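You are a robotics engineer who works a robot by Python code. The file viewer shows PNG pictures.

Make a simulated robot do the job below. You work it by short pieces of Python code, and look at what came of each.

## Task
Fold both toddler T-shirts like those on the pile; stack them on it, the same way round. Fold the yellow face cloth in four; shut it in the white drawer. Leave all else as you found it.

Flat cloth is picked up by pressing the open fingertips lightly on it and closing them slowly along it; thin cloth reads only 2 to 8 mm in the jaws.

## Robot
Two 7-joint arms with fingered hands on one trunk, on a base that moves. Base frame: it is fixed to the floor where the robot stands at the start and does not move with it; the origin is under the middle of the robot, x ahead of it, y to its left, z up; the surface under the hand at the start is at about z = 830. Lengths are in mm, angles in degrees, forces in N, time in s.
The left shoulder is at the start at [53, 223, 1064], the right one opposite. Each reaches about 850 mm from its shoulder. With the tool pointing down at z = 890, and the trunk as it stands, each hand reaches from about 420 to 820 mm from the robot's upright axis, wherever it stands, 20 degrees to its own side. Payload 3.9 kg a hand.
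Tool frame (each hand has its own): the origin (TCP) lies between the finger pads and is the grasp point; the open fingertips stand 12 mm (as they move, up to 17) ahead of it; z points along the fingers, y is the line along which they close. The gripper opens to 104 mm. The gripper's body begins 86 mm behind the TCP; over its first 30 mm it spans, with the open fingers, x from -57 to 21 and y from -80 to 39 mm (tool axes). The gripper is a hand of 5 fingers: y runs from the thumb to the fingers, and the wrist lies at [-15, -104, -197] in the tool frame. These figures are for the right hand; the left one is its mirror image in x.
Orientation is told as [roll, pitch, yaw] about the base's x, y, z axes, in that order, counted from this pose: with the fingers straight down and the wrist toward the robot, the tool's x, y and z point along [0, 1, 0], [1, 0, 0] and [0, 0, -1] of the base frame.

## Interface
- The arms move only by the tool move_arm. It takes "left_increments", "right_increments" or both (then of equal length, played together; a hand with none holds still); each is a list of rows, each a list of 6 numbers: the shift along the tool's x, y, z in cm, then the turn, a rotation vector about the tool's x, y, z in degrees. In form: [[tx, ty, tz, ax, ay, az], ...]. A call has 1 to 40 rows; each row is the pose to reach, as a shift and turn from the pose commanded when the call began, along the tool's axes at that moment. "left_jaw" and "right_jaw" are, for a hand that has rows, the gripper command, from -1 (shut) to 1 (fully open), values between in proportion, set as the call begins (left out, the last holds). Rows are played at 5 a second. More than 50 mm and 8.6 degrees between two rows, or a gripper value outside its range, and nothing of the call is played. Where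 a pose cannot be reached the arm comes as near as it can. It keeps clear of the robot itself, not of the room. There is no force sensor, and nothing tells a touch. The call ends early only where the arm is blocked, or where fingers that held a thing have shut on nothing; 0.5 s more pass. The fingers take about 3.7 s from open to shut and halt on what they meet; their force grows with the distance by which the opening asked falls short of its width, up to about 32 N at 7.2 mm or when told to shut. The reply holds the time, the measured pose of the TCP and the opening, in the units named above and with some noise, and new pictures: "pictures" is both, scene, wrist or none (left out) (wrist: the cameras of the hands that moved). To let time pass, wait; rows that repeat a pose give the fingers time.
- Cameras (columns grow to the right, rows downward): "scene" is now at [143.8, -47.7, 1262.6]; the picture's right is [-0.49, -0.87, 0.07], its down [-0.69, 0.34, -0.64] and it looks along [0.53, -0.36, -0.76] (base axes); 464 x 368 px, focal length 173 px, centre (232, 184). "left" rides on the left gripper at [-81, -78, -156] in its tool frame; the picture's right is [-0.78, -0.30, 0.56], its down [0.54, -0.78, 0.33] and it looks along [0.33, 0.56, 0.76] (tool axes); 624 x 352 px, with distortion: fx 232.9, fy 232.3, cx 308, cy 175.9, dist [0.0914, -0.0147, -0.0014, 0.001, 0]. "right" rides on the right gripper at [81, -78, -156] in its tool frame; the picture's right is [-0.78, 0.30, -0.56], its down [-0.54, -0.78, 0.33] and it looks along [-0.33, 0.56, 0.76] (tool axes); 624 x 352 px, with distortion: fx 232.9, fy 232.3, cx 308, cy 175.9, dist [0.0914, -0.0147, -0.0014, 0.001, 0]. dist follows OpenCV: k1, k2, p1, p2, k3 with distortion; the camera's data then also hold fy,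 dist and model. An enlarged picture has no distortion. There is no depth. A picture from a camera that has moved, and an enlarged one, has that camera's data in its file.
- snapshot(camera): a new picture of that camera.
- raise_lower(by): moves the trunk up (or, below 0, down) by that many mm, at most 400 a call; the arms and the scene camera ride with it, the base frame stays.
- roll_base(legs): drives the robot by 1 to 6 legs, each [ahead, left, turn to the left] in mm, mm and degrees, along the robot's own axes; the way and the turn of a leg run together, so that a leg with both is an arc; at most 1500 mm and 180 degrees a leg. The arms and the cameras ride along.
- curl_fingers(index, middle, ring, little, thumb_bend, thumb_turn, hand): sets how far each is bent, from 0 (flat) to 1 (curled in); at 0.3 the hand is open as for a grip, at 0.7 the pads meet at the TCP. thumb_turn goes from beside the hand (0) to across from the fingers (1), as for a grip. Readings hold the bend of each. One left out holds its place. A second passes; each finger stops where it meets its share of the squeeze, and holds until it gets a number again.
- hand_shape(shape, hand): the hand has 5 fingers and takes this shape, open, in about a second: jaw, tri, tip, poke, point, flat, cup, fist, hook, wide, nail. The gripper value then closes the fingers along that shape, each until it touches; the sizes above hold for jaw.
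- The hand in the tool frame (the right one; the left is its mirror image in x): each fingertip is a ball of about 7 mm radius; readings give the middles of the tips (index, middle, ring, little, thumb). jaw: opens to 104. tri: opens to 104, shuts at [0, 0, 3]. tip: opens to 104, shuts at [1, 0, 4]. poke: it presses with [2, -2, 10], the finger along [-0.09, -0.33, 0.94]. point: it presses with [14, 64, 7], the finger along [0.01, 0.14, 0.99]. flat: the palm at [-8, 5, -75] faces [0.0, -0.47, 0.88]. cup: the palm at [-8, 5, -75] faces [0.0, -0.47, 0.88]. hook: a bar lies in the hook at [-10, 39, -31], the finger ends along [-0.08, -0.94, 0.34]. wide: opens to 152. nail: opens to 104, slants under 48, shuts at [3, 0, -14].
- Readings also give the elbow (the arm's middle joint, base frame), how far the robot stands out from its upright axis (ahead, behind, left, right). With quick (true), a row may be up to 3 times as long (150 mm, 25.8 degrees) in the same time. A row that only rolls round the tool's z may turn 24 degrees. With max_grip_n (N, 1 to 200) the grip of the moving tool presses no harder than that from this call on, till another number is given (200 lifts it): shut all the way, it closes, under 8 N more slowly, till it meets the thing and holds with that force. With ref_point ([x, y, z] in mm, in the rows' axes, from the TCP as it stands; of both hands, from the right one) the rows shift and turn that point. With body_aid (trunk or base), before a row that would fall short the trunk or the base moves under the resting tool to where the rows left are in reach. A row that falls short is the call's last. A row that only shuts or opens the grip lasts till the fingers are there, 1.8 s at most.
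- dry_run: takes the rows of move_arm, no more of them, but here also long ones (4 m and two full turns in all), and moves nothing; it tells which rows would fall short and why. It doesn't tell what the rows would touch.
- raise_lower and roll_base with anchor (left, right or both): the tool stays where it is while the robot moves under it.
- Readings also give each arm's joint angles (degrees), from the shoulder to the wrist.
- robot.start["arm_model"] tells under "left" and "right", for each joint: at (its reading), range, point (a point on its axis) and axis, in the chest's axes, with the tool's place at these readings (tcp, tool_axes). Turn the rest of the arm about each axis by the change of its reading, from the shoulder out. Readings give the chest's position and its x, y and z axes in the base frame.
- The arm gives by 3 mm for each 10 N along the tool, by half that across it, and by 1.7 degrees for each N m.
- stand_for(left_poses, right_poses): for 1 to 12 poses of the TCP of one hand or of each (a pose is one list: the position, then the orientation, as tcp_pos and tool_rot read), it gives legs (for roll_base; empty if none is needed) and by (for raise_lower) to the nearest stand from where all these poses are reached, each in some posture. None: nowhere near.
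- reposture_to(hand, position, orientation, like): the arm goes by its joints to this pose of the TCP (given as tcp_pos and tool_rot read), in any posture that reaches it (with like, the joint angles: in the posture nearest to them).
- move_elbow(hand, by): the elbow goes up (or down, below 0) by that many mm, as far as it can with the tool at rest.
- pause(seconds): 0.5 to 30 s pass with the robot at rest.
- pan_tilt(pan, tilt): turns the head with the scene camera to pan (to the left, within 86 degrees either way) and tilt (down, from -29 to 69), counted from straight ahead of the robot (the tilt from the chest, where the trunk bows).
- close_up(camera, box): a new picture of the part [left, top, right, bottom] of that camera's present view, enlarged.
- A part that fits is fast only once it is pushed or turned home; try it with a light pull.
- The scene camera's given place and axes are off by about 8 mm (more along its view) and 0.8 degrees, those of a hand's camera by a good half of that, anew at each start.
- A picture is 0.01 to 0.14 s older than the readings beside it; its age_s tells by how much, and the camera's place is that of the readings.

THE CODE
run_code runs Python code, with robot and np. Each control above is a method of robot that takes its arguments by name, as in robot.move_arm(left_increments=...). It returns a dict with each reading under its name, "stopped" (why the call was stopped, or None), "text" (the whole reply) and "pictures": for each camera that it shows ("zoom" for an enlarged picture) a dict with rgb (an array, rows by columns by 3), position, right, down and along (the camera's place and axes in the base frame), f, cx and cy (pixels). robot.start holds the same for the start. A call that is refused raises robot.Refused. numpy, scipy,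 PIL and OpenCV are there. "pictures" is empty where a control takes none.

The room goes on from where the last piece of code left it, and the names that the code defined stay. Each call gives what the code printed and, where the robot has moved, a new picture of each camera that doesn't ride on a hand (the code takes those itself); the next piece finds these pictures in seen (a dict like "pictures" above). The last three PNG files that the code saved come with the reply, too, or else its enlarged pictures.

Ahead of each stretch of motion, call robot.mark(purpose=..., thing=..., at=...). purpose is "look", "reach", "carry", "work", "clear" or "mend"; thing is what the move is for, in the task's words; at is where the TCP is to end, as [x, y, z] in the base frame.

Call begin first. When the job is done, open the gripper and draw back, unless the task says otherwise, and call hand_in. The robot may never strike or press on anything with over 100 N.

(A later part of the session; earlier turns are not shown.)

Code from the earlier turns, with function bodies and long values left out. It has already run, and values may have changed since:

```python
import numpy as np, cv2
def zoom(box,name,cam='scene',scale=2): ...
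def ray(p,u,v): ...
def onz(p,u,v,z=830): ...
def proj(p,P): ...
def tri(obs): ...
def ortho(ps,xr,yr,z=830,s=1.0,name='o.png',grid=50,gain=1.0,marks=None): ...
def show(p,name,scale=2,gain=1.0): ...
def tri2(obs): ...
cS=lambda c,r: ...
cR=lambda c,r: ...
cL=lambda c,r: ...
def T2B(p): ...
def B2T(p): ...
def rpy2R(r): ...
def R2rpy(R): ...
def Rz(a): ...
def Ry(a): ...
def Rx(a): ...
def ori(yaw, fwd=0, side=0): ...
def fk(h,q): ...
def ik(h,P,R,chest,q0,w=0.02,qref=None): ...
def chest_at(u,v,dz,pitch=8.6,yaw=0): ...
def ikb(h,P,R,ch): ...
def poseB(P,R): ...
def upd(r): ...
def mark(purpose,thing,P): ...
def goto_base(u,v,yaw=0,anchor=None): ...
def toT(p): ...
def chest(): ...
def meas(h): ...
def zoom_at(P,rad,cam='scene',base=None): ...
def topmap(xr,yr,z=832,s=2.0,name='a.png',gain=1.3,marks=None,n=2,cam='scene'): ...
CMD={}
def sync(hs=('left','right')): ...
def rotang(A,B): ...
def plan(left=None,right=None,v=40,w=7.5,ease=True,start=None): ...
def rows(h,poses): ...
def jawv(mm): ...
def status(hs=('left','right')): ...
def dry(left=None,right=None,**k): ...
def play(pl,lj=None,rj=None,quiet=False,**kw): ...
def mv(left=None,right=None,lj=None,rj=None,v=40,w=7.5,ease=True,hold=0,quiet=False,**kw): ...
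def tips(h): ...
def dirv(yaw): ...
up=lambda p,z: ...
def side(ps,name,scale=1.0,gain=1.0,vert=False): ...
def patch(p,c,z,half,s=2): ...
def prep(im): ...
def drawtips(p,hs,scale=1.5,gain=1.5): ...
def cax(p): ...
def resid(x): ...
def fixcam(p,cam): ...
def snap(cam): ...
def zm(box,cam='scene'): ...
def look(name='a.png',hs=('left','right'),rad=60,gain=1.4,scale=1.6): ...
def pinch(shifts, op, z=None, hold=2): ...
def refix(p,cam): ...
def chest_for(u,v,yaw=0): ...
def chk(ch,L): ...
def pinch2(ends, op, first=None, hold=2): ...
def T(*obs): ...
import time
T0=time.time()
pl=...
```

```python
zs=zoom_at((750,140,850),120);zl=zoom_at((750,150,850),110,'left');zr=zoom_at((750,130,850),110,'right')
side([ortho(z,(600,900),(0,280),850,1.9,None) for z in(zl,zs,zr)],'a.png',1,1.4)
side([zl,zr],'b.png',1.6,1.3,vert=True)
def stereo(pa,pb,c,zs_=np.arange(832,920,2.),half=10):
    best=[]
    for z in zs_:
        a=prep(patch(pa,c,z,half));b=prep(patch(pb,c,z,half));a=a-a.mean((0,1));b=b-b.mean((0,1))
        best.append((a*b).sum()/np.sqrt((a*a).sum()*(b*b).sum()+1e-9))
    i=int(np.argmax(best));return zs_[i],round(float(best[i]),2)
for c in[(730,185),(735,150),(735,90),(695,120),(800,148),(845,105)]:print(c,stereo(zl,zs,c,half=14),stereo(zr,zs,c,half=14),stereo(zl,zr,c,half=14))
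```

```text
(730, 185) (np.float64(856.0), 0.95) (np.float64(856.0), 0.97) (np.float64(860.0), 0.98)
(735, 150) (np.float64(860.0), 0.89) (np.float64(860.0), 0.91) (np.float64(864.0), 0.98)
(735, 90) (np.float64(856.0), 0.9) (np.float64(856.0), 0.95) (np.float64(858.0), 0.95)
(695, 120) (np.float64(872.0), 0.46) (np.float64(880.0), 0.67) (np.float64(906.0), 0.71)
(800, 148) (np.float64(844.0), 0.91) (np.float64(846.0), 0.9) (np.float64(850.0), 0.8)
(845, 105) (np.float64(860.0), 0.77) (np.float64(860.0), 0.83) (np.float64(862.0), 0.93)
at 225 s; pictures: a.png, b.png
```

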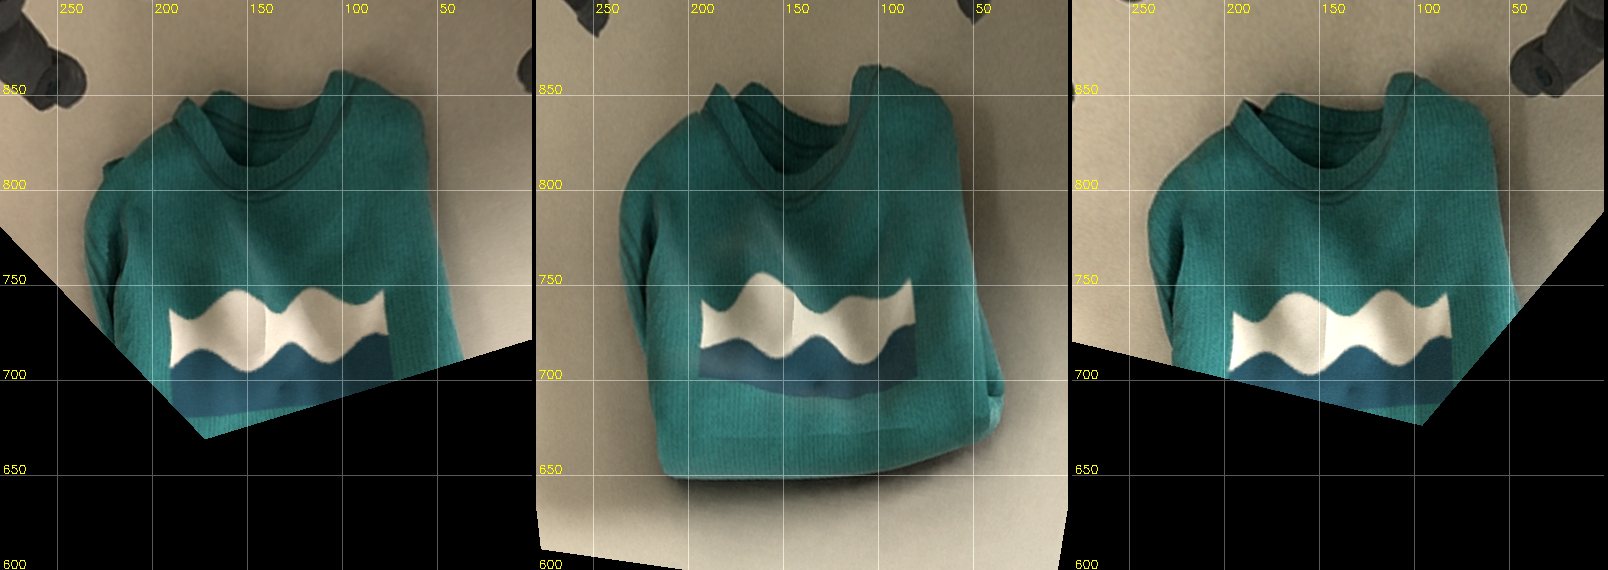

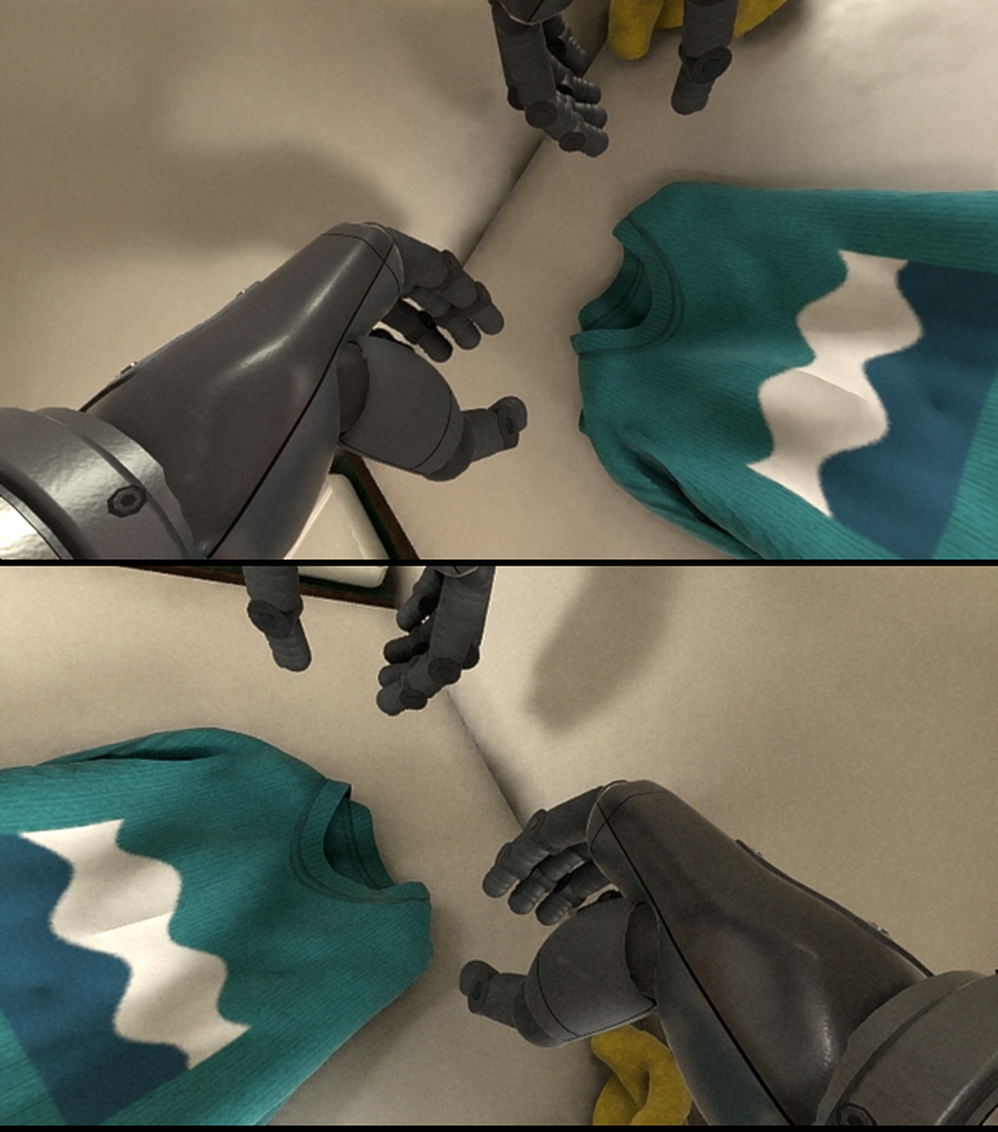

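```python
OP=42;half=28
oL=ori(-80,5);oR=ori(84,5)
pL=np.array([752,245,0])+dirv(-80)*half;pR=np.array([764,40,0])+dirv(84)*half
mark('reach','teal T-shirt',up(pR,890))
Lw=[(up(pL,915)+[15,5,0],ori(-68,5)),(up(pL,890),oL)];Rw=[(up(pR,915)+[15,-5,0],ori(72,5)),(up(pR,890),oR)]
r=dry(Lw+[(up(pL,845),oL),((720,190,990),ori(-80,8,25))],Rw+[(up(pR,845),oR),((725,75,990),ori(84,8,-25))])
if 'every row' in r['text']:
    r=mv(Lw,Rw,lj=OP,rj=OP)
    side([ortho(snap('left'),(630,880),(0,280),845,2.4,None,marks=list(tips('left'))),ortho(snap('right'),(630,880),(0,280),845,2.4,None,marks=list(tips('right')))],'b.png',1,1.4)
    look('a.png',rad=80)
```

```text
dry 19 every row is in reach
left fingertips at the last pose, as now bent (base frame): [[737.0, -59.0, 987.0], [752.0, -60.0, 994.0], [766.0, -60.0, 1005.0], [773.0, -61.0, 1021.0], [748.0, -13.0, 984.0]]
right fingertips at the last pose, as now bent (base frame): [[720.0, -124.0, 987.0], [734.0, -131.0, 994.0], [746.0, -136.0, 1004.0], [754.0, -140.0, 1022.0], [706.0, -169.0, 984.0]]
t 227.5 rows 8
  left [756.6 216.9 889. ] err [-0.3 -0.5 -1. ] 0.1 open 41.4 q [73, 30, -70, 60, 106, -66, -61] elb [ 470.  459. 1084.]
  right [767.2  67.8 889.6] err [ 0.3 -0.  -0.4] 0.1 open 40.8 q [73, 13, -64, 49, 97, -68, -59] elb [ 497. -194. 1075.]
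at 228 s; pictures: scene, b.png, a.png
```

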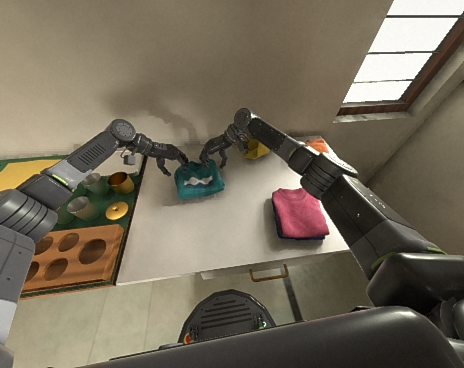

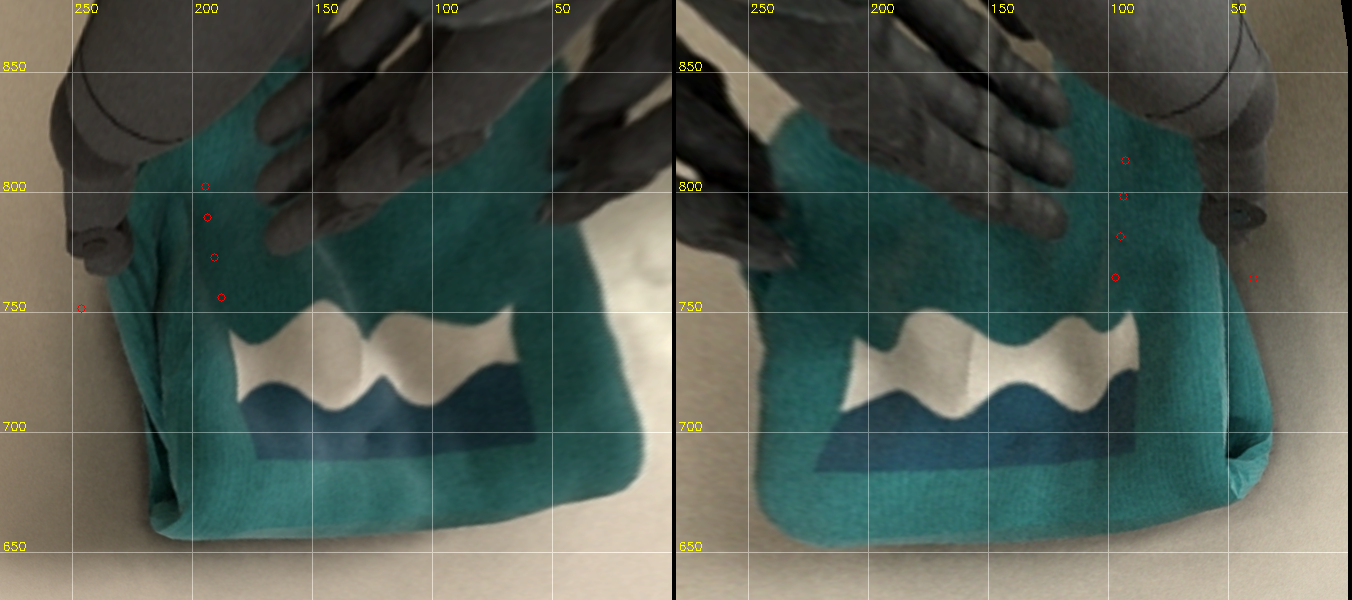

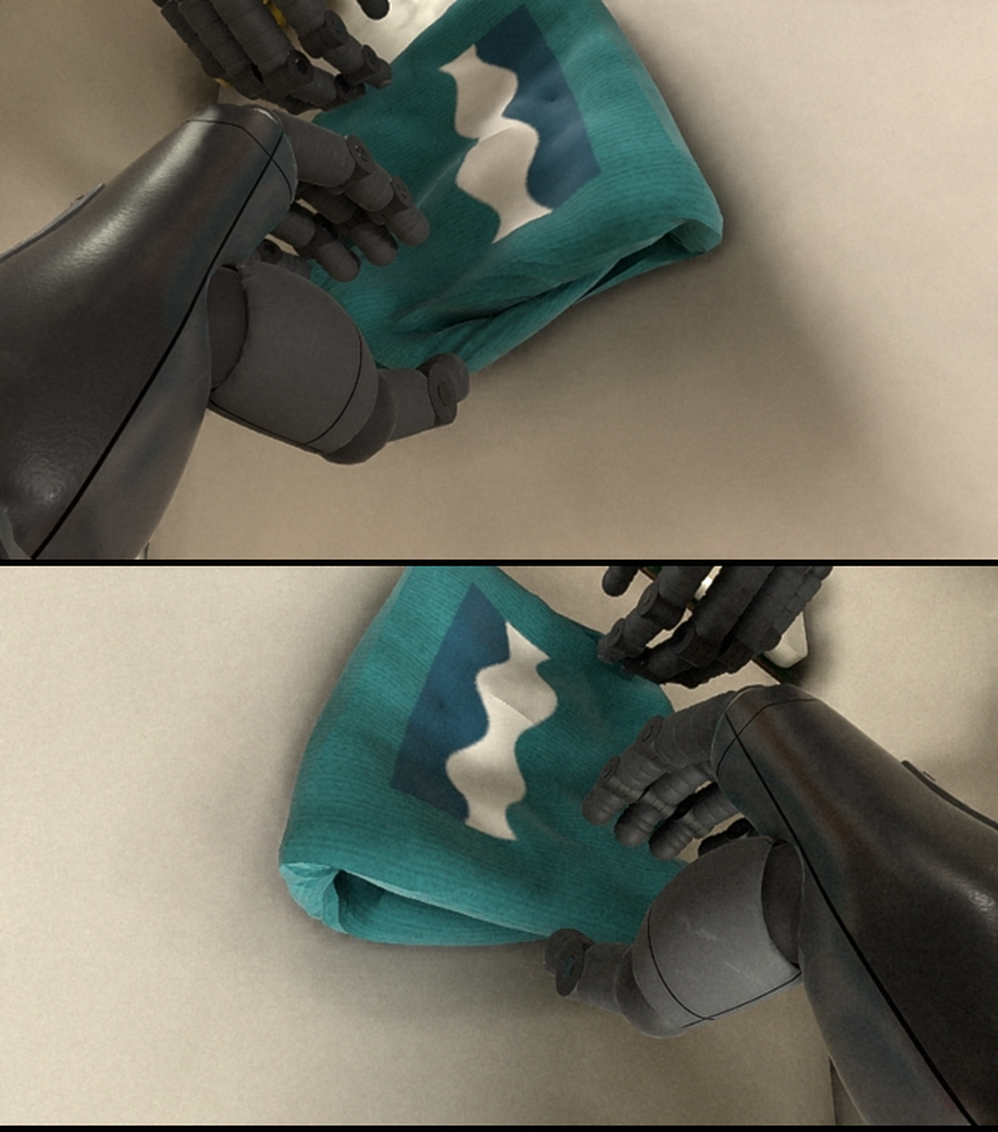

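```python
pL=pL+[-4,-4,0];pR=pR+[-6,0,0]
mark('reach','teal T-shirt',up(pR,843))
r=mv([(up(pL,843),ori(-80,6))],[(up(pR,843),ori(84,6))],v=14)
mark('carry','teal T-shirt',(725,60,945))
r=pinch2({'left':(up(pL+dirv(-80)*17,843.5),ori(-80,13)),'right':(up(pR+dirv(84)*17,843.5),ori(84,13))},OP)
look('a.png',rad=70)
r=mv([((745,198,890),ori(-80,16,6)),((722,178,945),ori(-83,18,14))],[((752,82,890),ori(84,16,-6)),((722,58,945),ori(81,18,-14))],v=22)
look('b.png',rad=120)
show(zoom_at((700,120,890),130),'c.png',2.2,1.3)
```

```text
t 229.0 rows 5
  left [753.2 213.4 846.2] err [ 0.3 -0.1  3.2] 0.6 open 41.7 q [68, 29, -68, 58, 106, -63, -65] elb [ 463.  452. 1059.]
  right [761.8  68.  846.1] err [0.9 0.2 3.1] 0.4 open 42.0 q [68, 13, -63, 47, 97, -65, -64] elb [ 489. -191. 1051.]
t 231.5 rows 9
  left [756.6 195.7 848. ] err [ 0.8 -1.   4.5] 0.3 open 0.0 q [65, 28, -64, 55, 110, -62, -70] elb [ 461.  445. 1046.]
  right [763.2  86.1 847.8] err [0.5 1.3 4.3] 0.4 open 0.0 q [66, 12, -59, 45, 100, -64, -69] elb [ 485. -186. 1039.]
t 234.4 rows 7
  left [722.  177.5 944.7] err [ 0.  -0.5 -0.3] 0.3 open 0.0 q [66, 41, -64, 87, 103, -49, -56] elb [ 427.  512. 1069.]
  right [721.8  57.8 944.9] err [-0.2 -0.2 -0.1] 0.2 open 0.0 q [63, 33, -59, 89, 88, -49, -44] elb [ 443. -299. 1045.]
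at 236 s; pictures: scene, a.png, b.png, c.png
```

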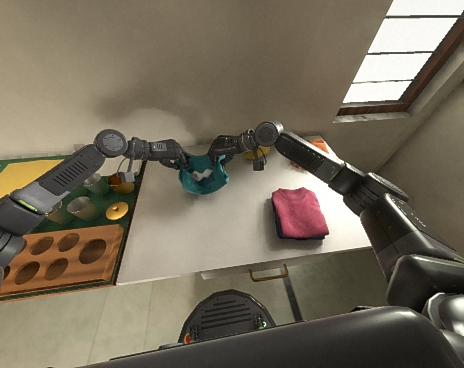

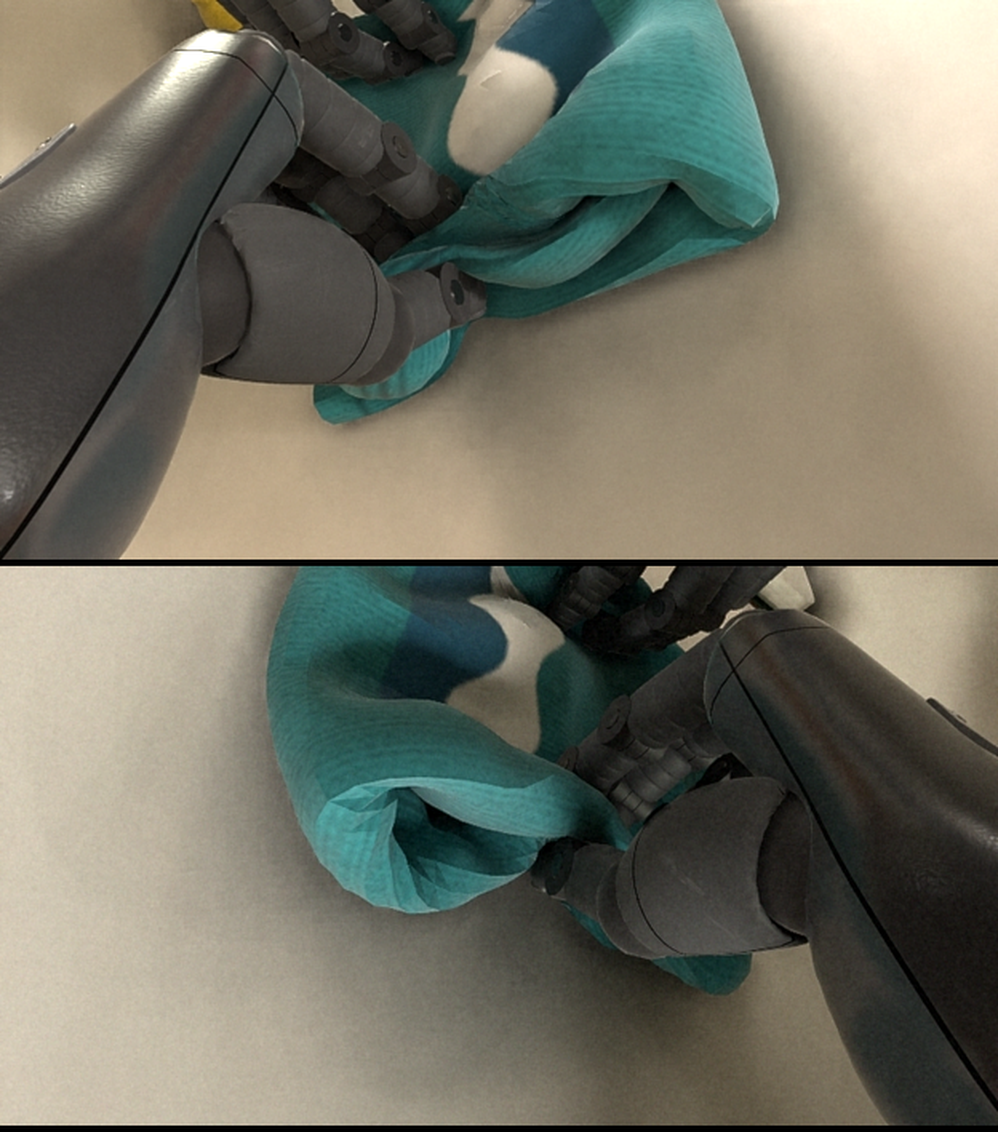

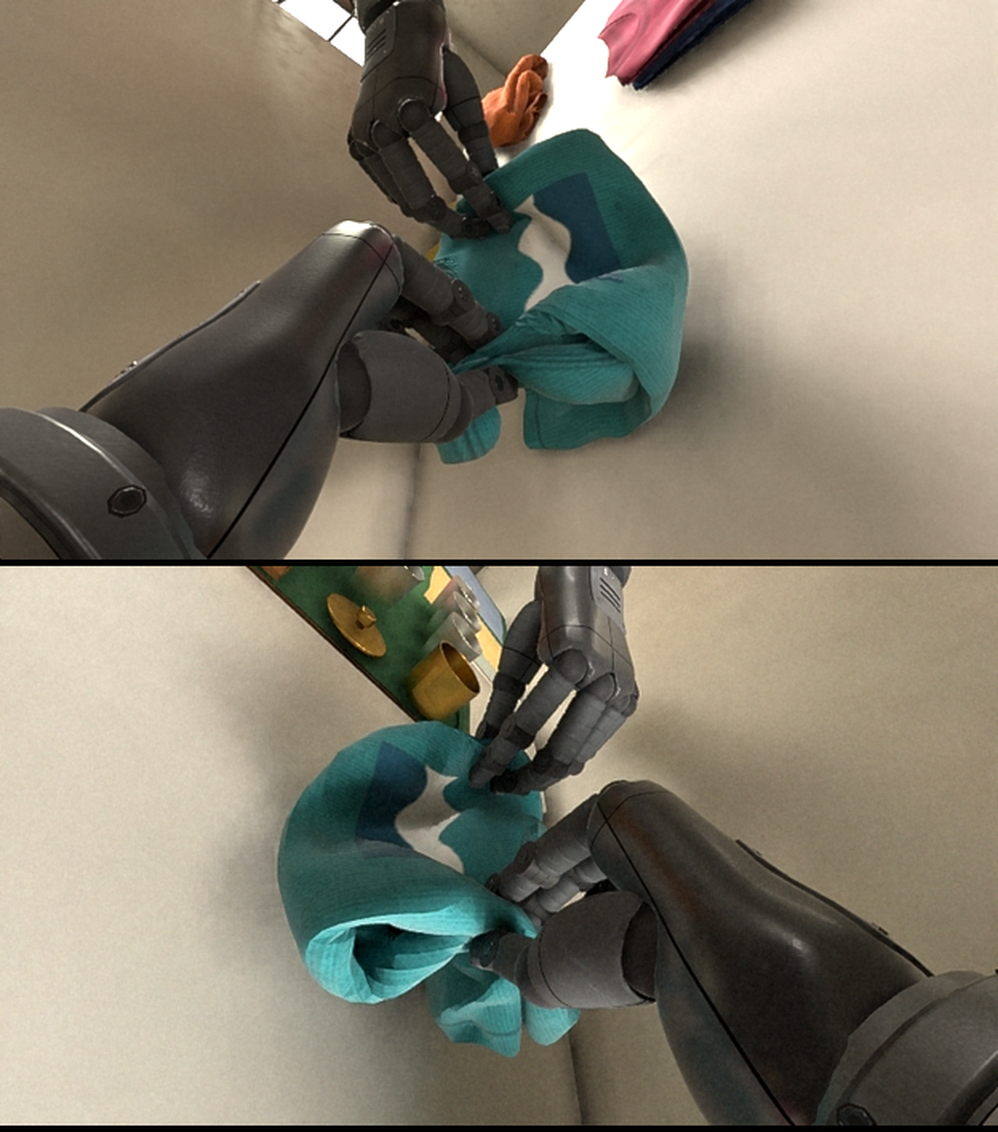

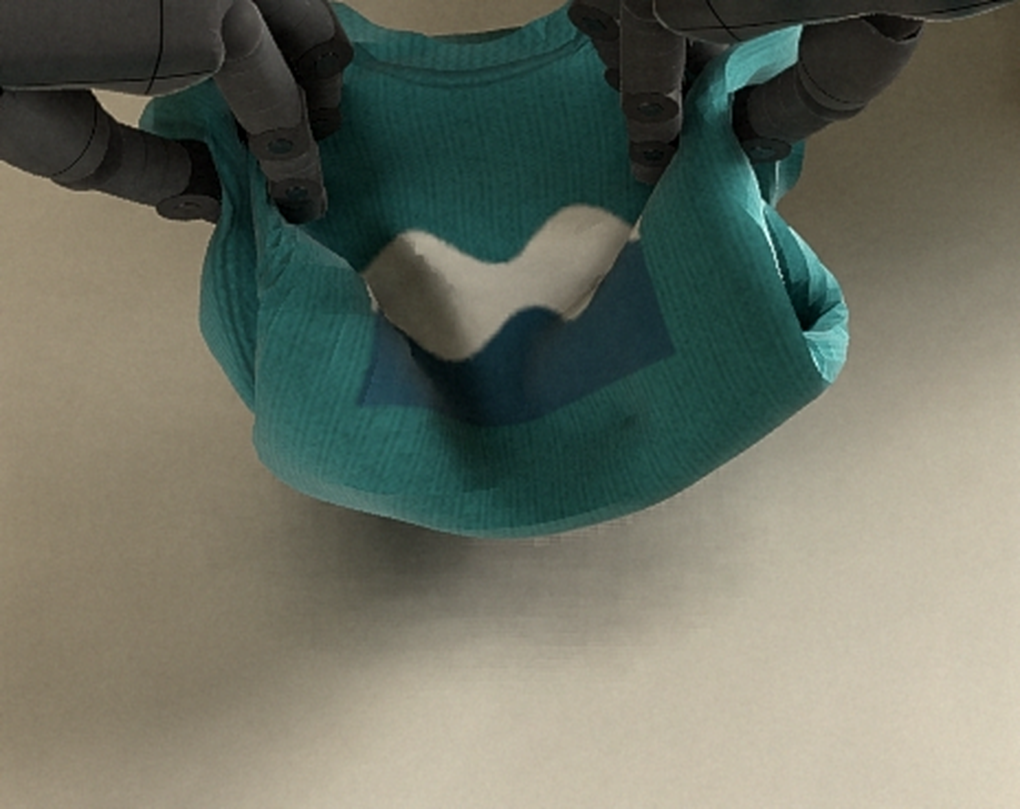

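```python
mark('mend','teal T-shirt',(680,32,848))
r=mv([((700,162,895),ori(-83,16,8)),((682,150,852),ori(-83,12,0))],[((700,42,895),ori(81,16,-8)),((680,32,849),ori(81,13,0))],v=20,quiet=True)
r=mv([((680,166,856),ori(-83,8,0)),((678,176,885),ori(-83,6,0))],None,lj=46,v=6)
look('b.png',rad=110)
ps=topmap((540,830),(-60,230),z=845,s=3,name='a.png',n=1)
```

```text
t 239.9 rows 9
  left [677.7 175.1 884.7] err [-0.3 -0.9 -0.3] 0.2 open 45.9 q [69, 38, -72, 84, 102, -59, -48] elb [ 443.  495. 1071.]
at 240 s; pictures: scene, b.png, a.png
```

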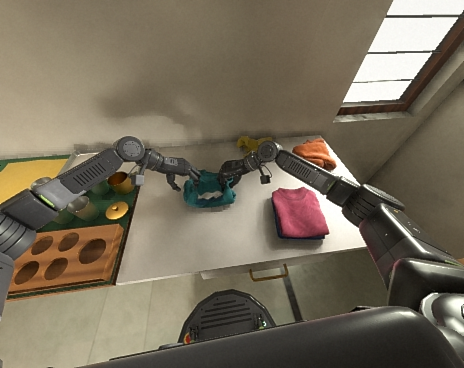

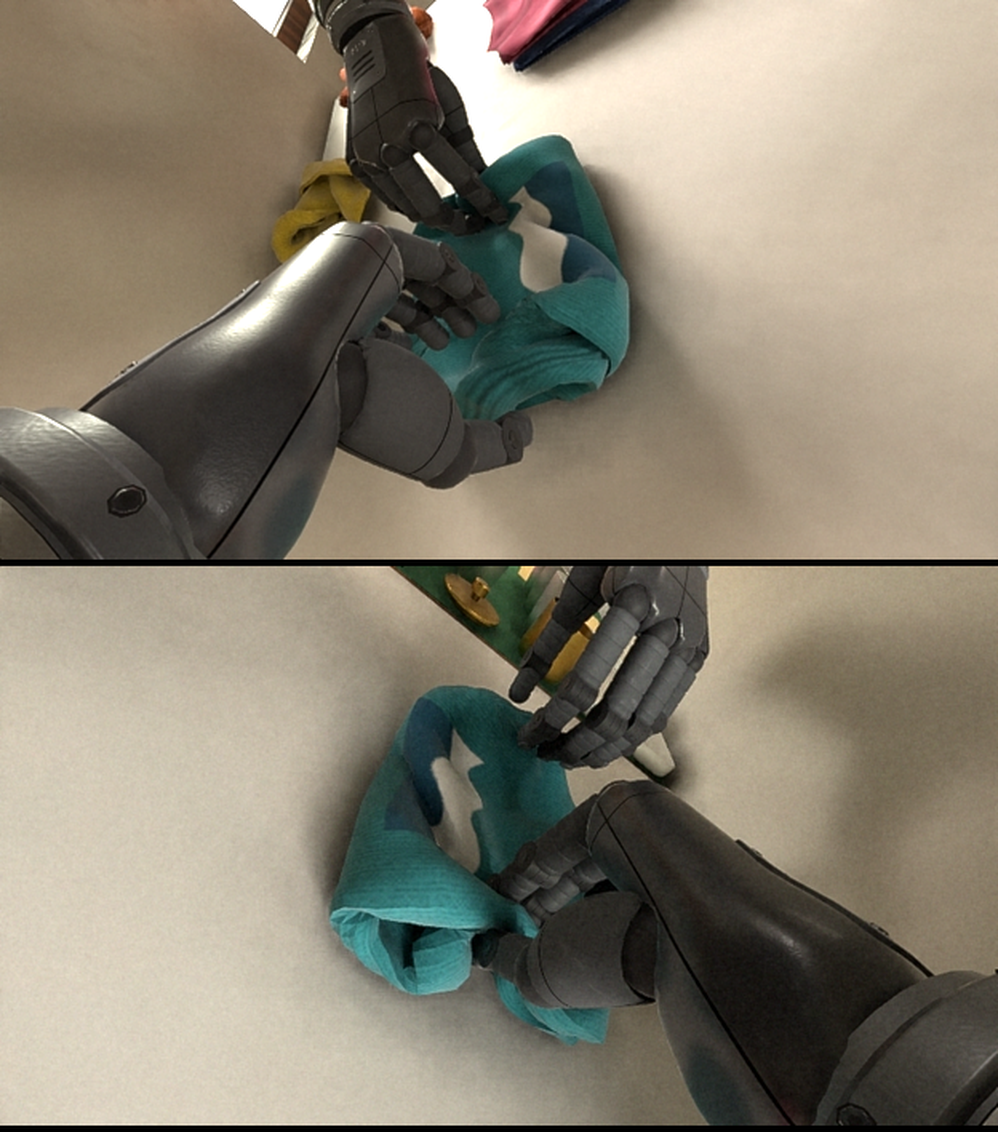

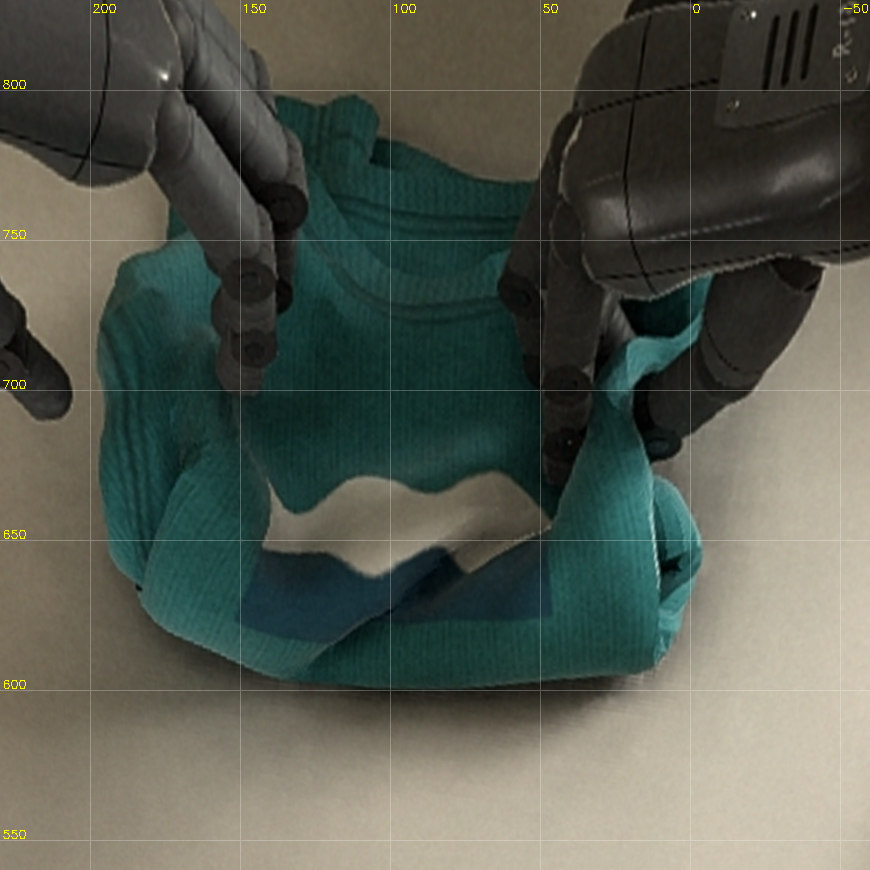

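```python
zl=zoom_at((660,160,850),65,'left');zs=zoom_at((690,110,850),110);zr=zoom_at((660,20,850),60,'right')
show(zs,'a.png',2.6,1.5);side([zl,zr],'b.png',1.8,1.5,vert=True)
for c in[(620,150),(630,120),(650,100),(690,180),(730,95),(615,60)]:print(c,stereo(zl,zs,c,half=14))
```

```text
(620, 150) (np.float64(832.0), 0.9)
(630, 120) (np.float64(858.0), 0.76)
(650, 100) (np.float64(856.0), 0.82)
(690, 180) (np.float64(870.0), 0.6)
(730, 95) (np.float64(918.0), 0.49)
(615, 60) (np.float64(834.0), 0.06)
at 240 s; pictures: a.png, b.png
```

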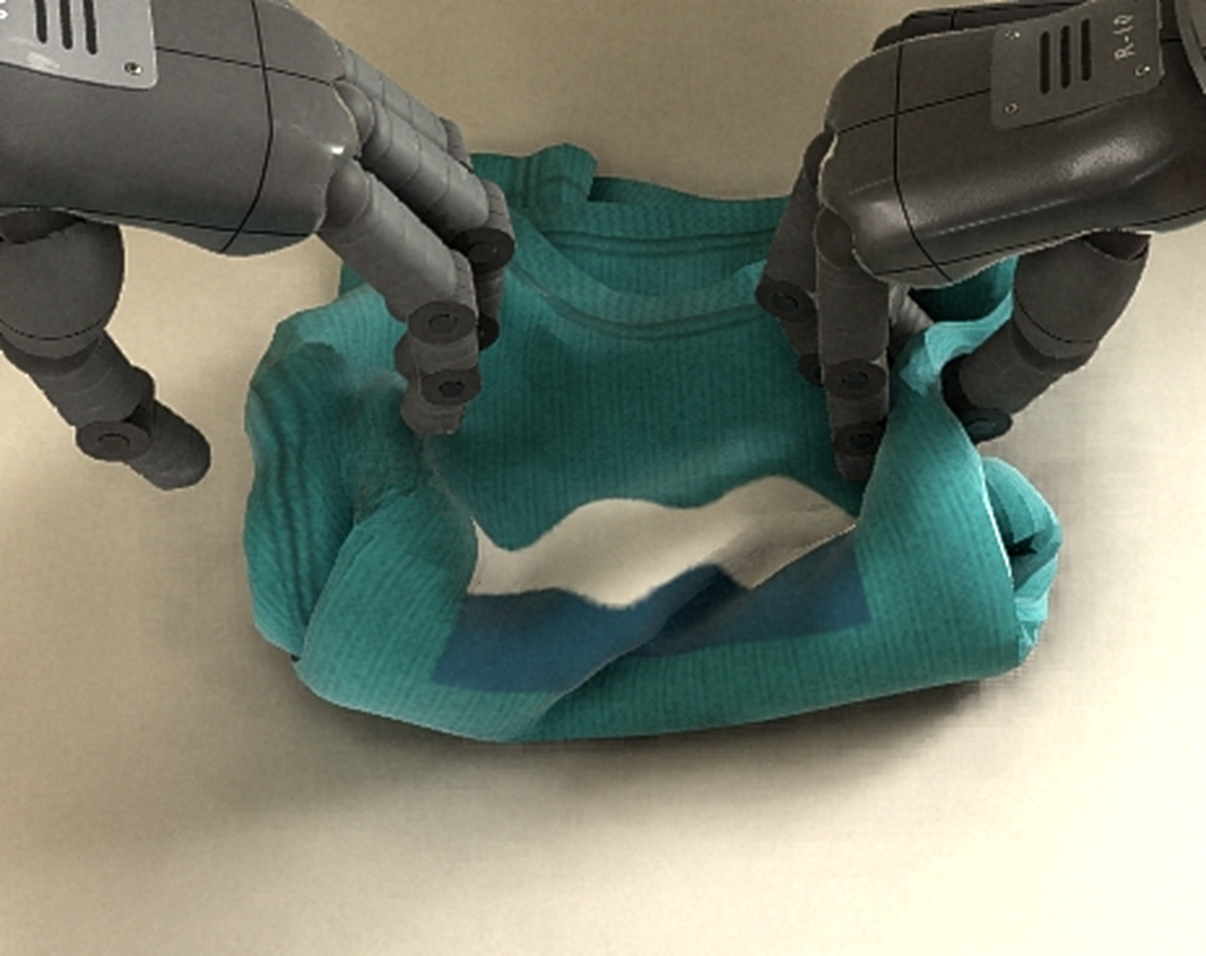

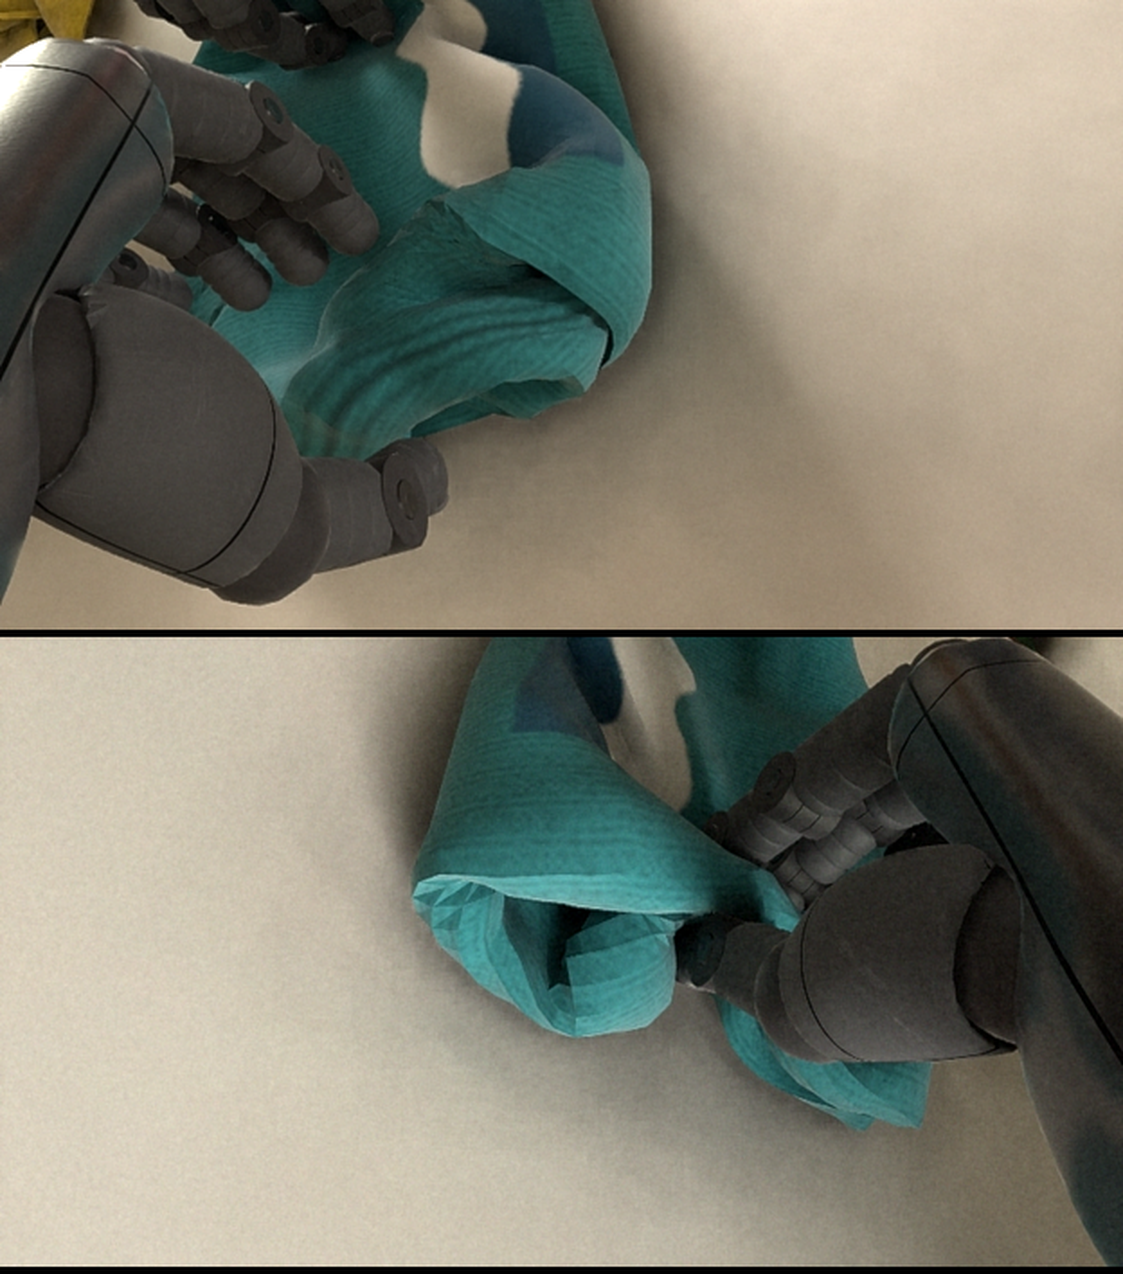

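```python
print(round(time.time()-T0))
mark('mend','teal T-shirt',(770,5,915))
pl=plan([((690,176,900),ori(-78,6)),((765,178,915),ori(-50,4))],[((680,14,862),ori(81,8)),((765,10,915),ori(52,4))],v=20,w=6)
pl['right']=[((680,26,851),ori(81,12)),((680,21,853),ori(81,11))]+pl['right'];pl['left']=[CMD['left']]*2+pl['left']
pl={h:[(np.array(P,float),R) for P,R in x] for h,x in pl.items()}
r=play(pl,lj=38,rj=38)
zl=zoom_at((750,140,850),70,'left');zs=zoom_at((700,95,850),120);zr=zoom_at((750,40,850),70,'right')
ortho(zs,(560,850),(-50,240),848,3,'a.png',gain=1.4);side([zl,zr],'b.png',1.8,1.5,vert=True)
```

```text
6367
t 242.4 rows 10
  left [765.3 177.4 914. ] err [ 0.3 -0.6 -1. ] 0.2 open 35.7 q [77, 33, -77, 78, 81, -51, -8] elb [ 467.  472. 1102.]
  right [765.7   9.3 914.3] err [ 0.7 -0.7 -0.7] 0.4 open 37.8 q [71, 29, -66, 77, 77, -57, -12] elb [ 467. -281. 1074.]
at 242 s; pictures: scene, a.png, b.png
```

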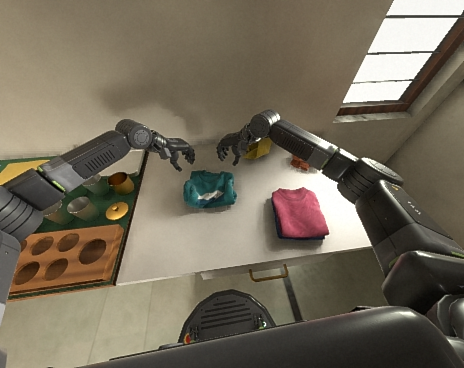

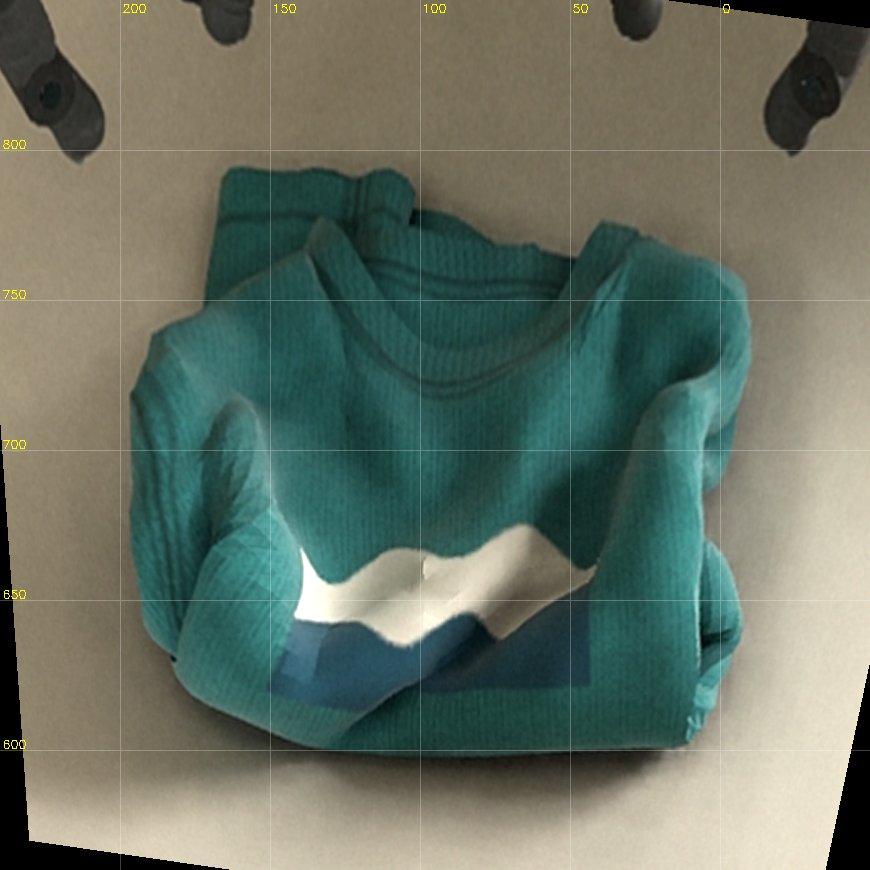

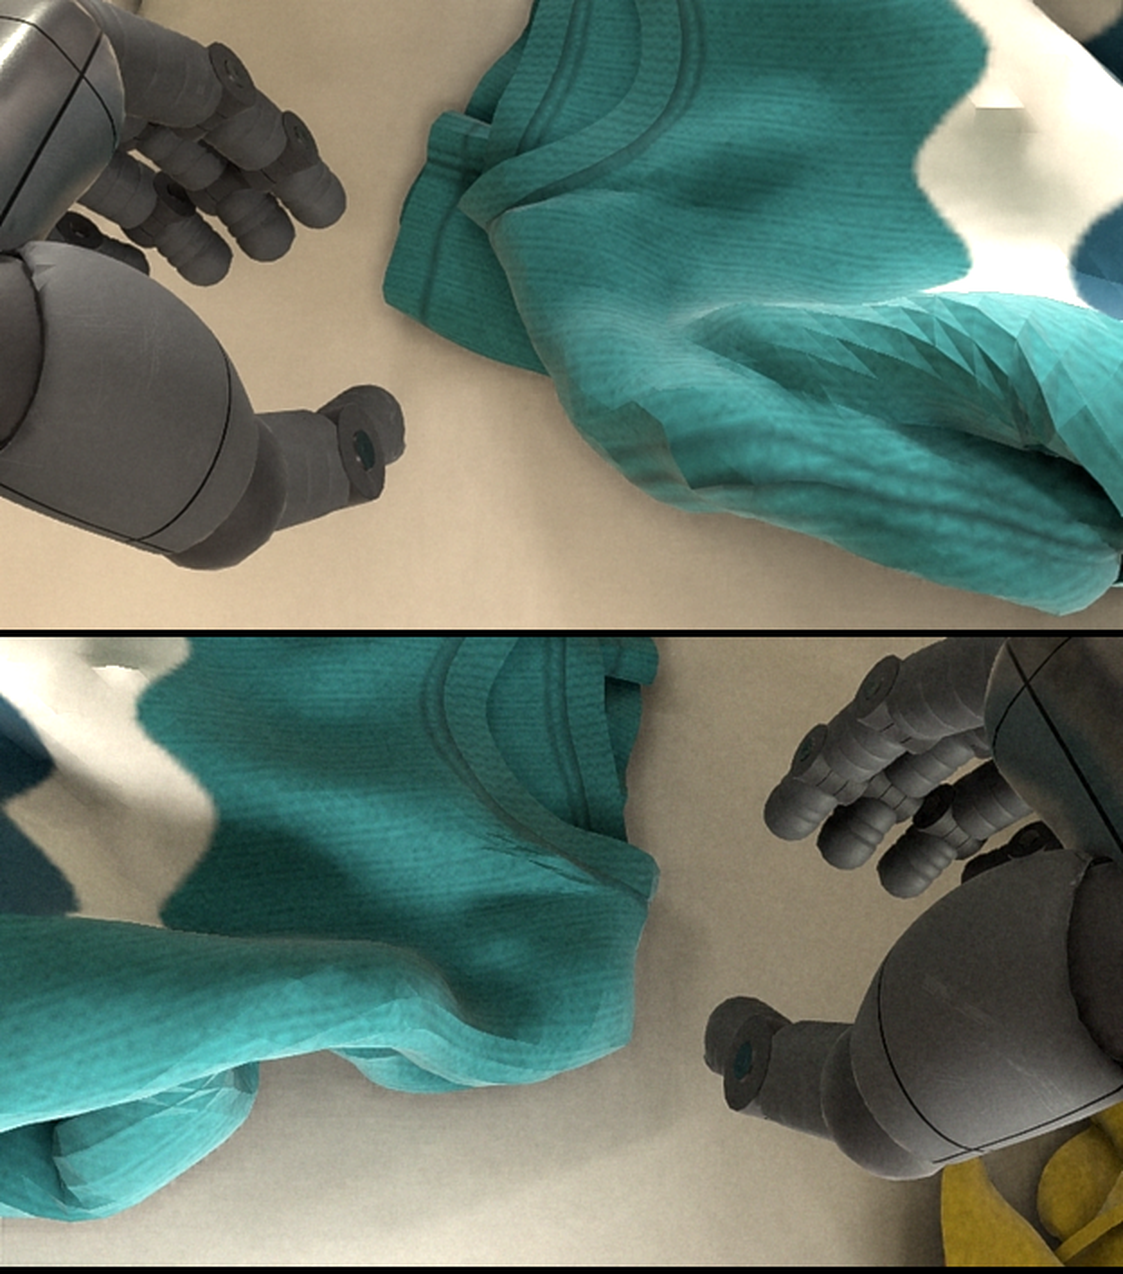

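```python
oL=ori(-78,8);oR=ori(78,8)
mark('mend','teal T-shirt',(742,2,855))
r=mv([((718,186,890),oL),((712,186,853),oL)],[((745,2,890),oR),((740,2,854),oR)],v=20,quiet=True)
r=pinch2({'left':((712,182,853),oL),'right':((740,4,854),oR)},38,hold=1)
look('a.png',rad=60)
Lw=[((690,195,925),ori(-78,6,0)),((600,205,960),ori(-78,4,6)),((515,210,915),ori(-80,4,10)),((492,212,868),ori(-82,4,10))]
Rw=[((712,8,930),ori(78,6,0)),((600,12,980),ori(78,4,-6)),((495,15,925),ori(80,4,-10)),((470,15,868),ori(82,4,-10))]
r=dry(Lw,Rw)
mark('mend','teal T-shirt',(470,15,868))
r=mv(Lw,Rw,v=28)
ps=topmap((380,860),(-100,330),z=842,s=2,name='b.png')
```

```text
t 246.2 rows 7
  left [712.2 181.7 852.5] err [ 0.2 -0.3 -0.5] 0.1 open 0.0 q [66, 34, -71, 75, 103, -55, -53] elb [ 446.  480. 1057.]
  right [740.9   4.1 852.9] err [ 0.9  0.1 -1.1] 0.3 open 0.0 q [64, 27, -62, 65, 97, -62, -56] elb [ 458. -269. 1039.]
dry 11 every row is in reach
left fingertips at the last pose, as now bent (base frame): [[527.0, 49.0, 862.0], [544.0, 50.0, 865.0], [559.0, 50.0, 873.0], [572.0, 47.0, 887.0], [534.0, 62.0, 863.0]]
right fingertips at the last pose, as now bent (base frame): [[450.0, -119.0, 862.0], [465.0, -130.0, 866.0], [477.0, -139.0, 872.0], [489.0, -144.0, 887.0], [449.0, -135.0, 863.0]]
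t 250.3 rows 15
  left [489.8 210.4 869.1] err [-2.2 -1.6  1.1] 0.2 open 0.0 q [60, 65, -80, 133, 68, -43, -17] elb [ 327.  598. 1092.]
  right [469.6  15.6 869.8] err [-0.4  0.6  1.8] 0.5 open 0.0 q [51, 54, -72, 137, 55, -53, -5] elb [ 351. -391. 1041.]
at 251 s; pictures: scene, a.png, b.png
```

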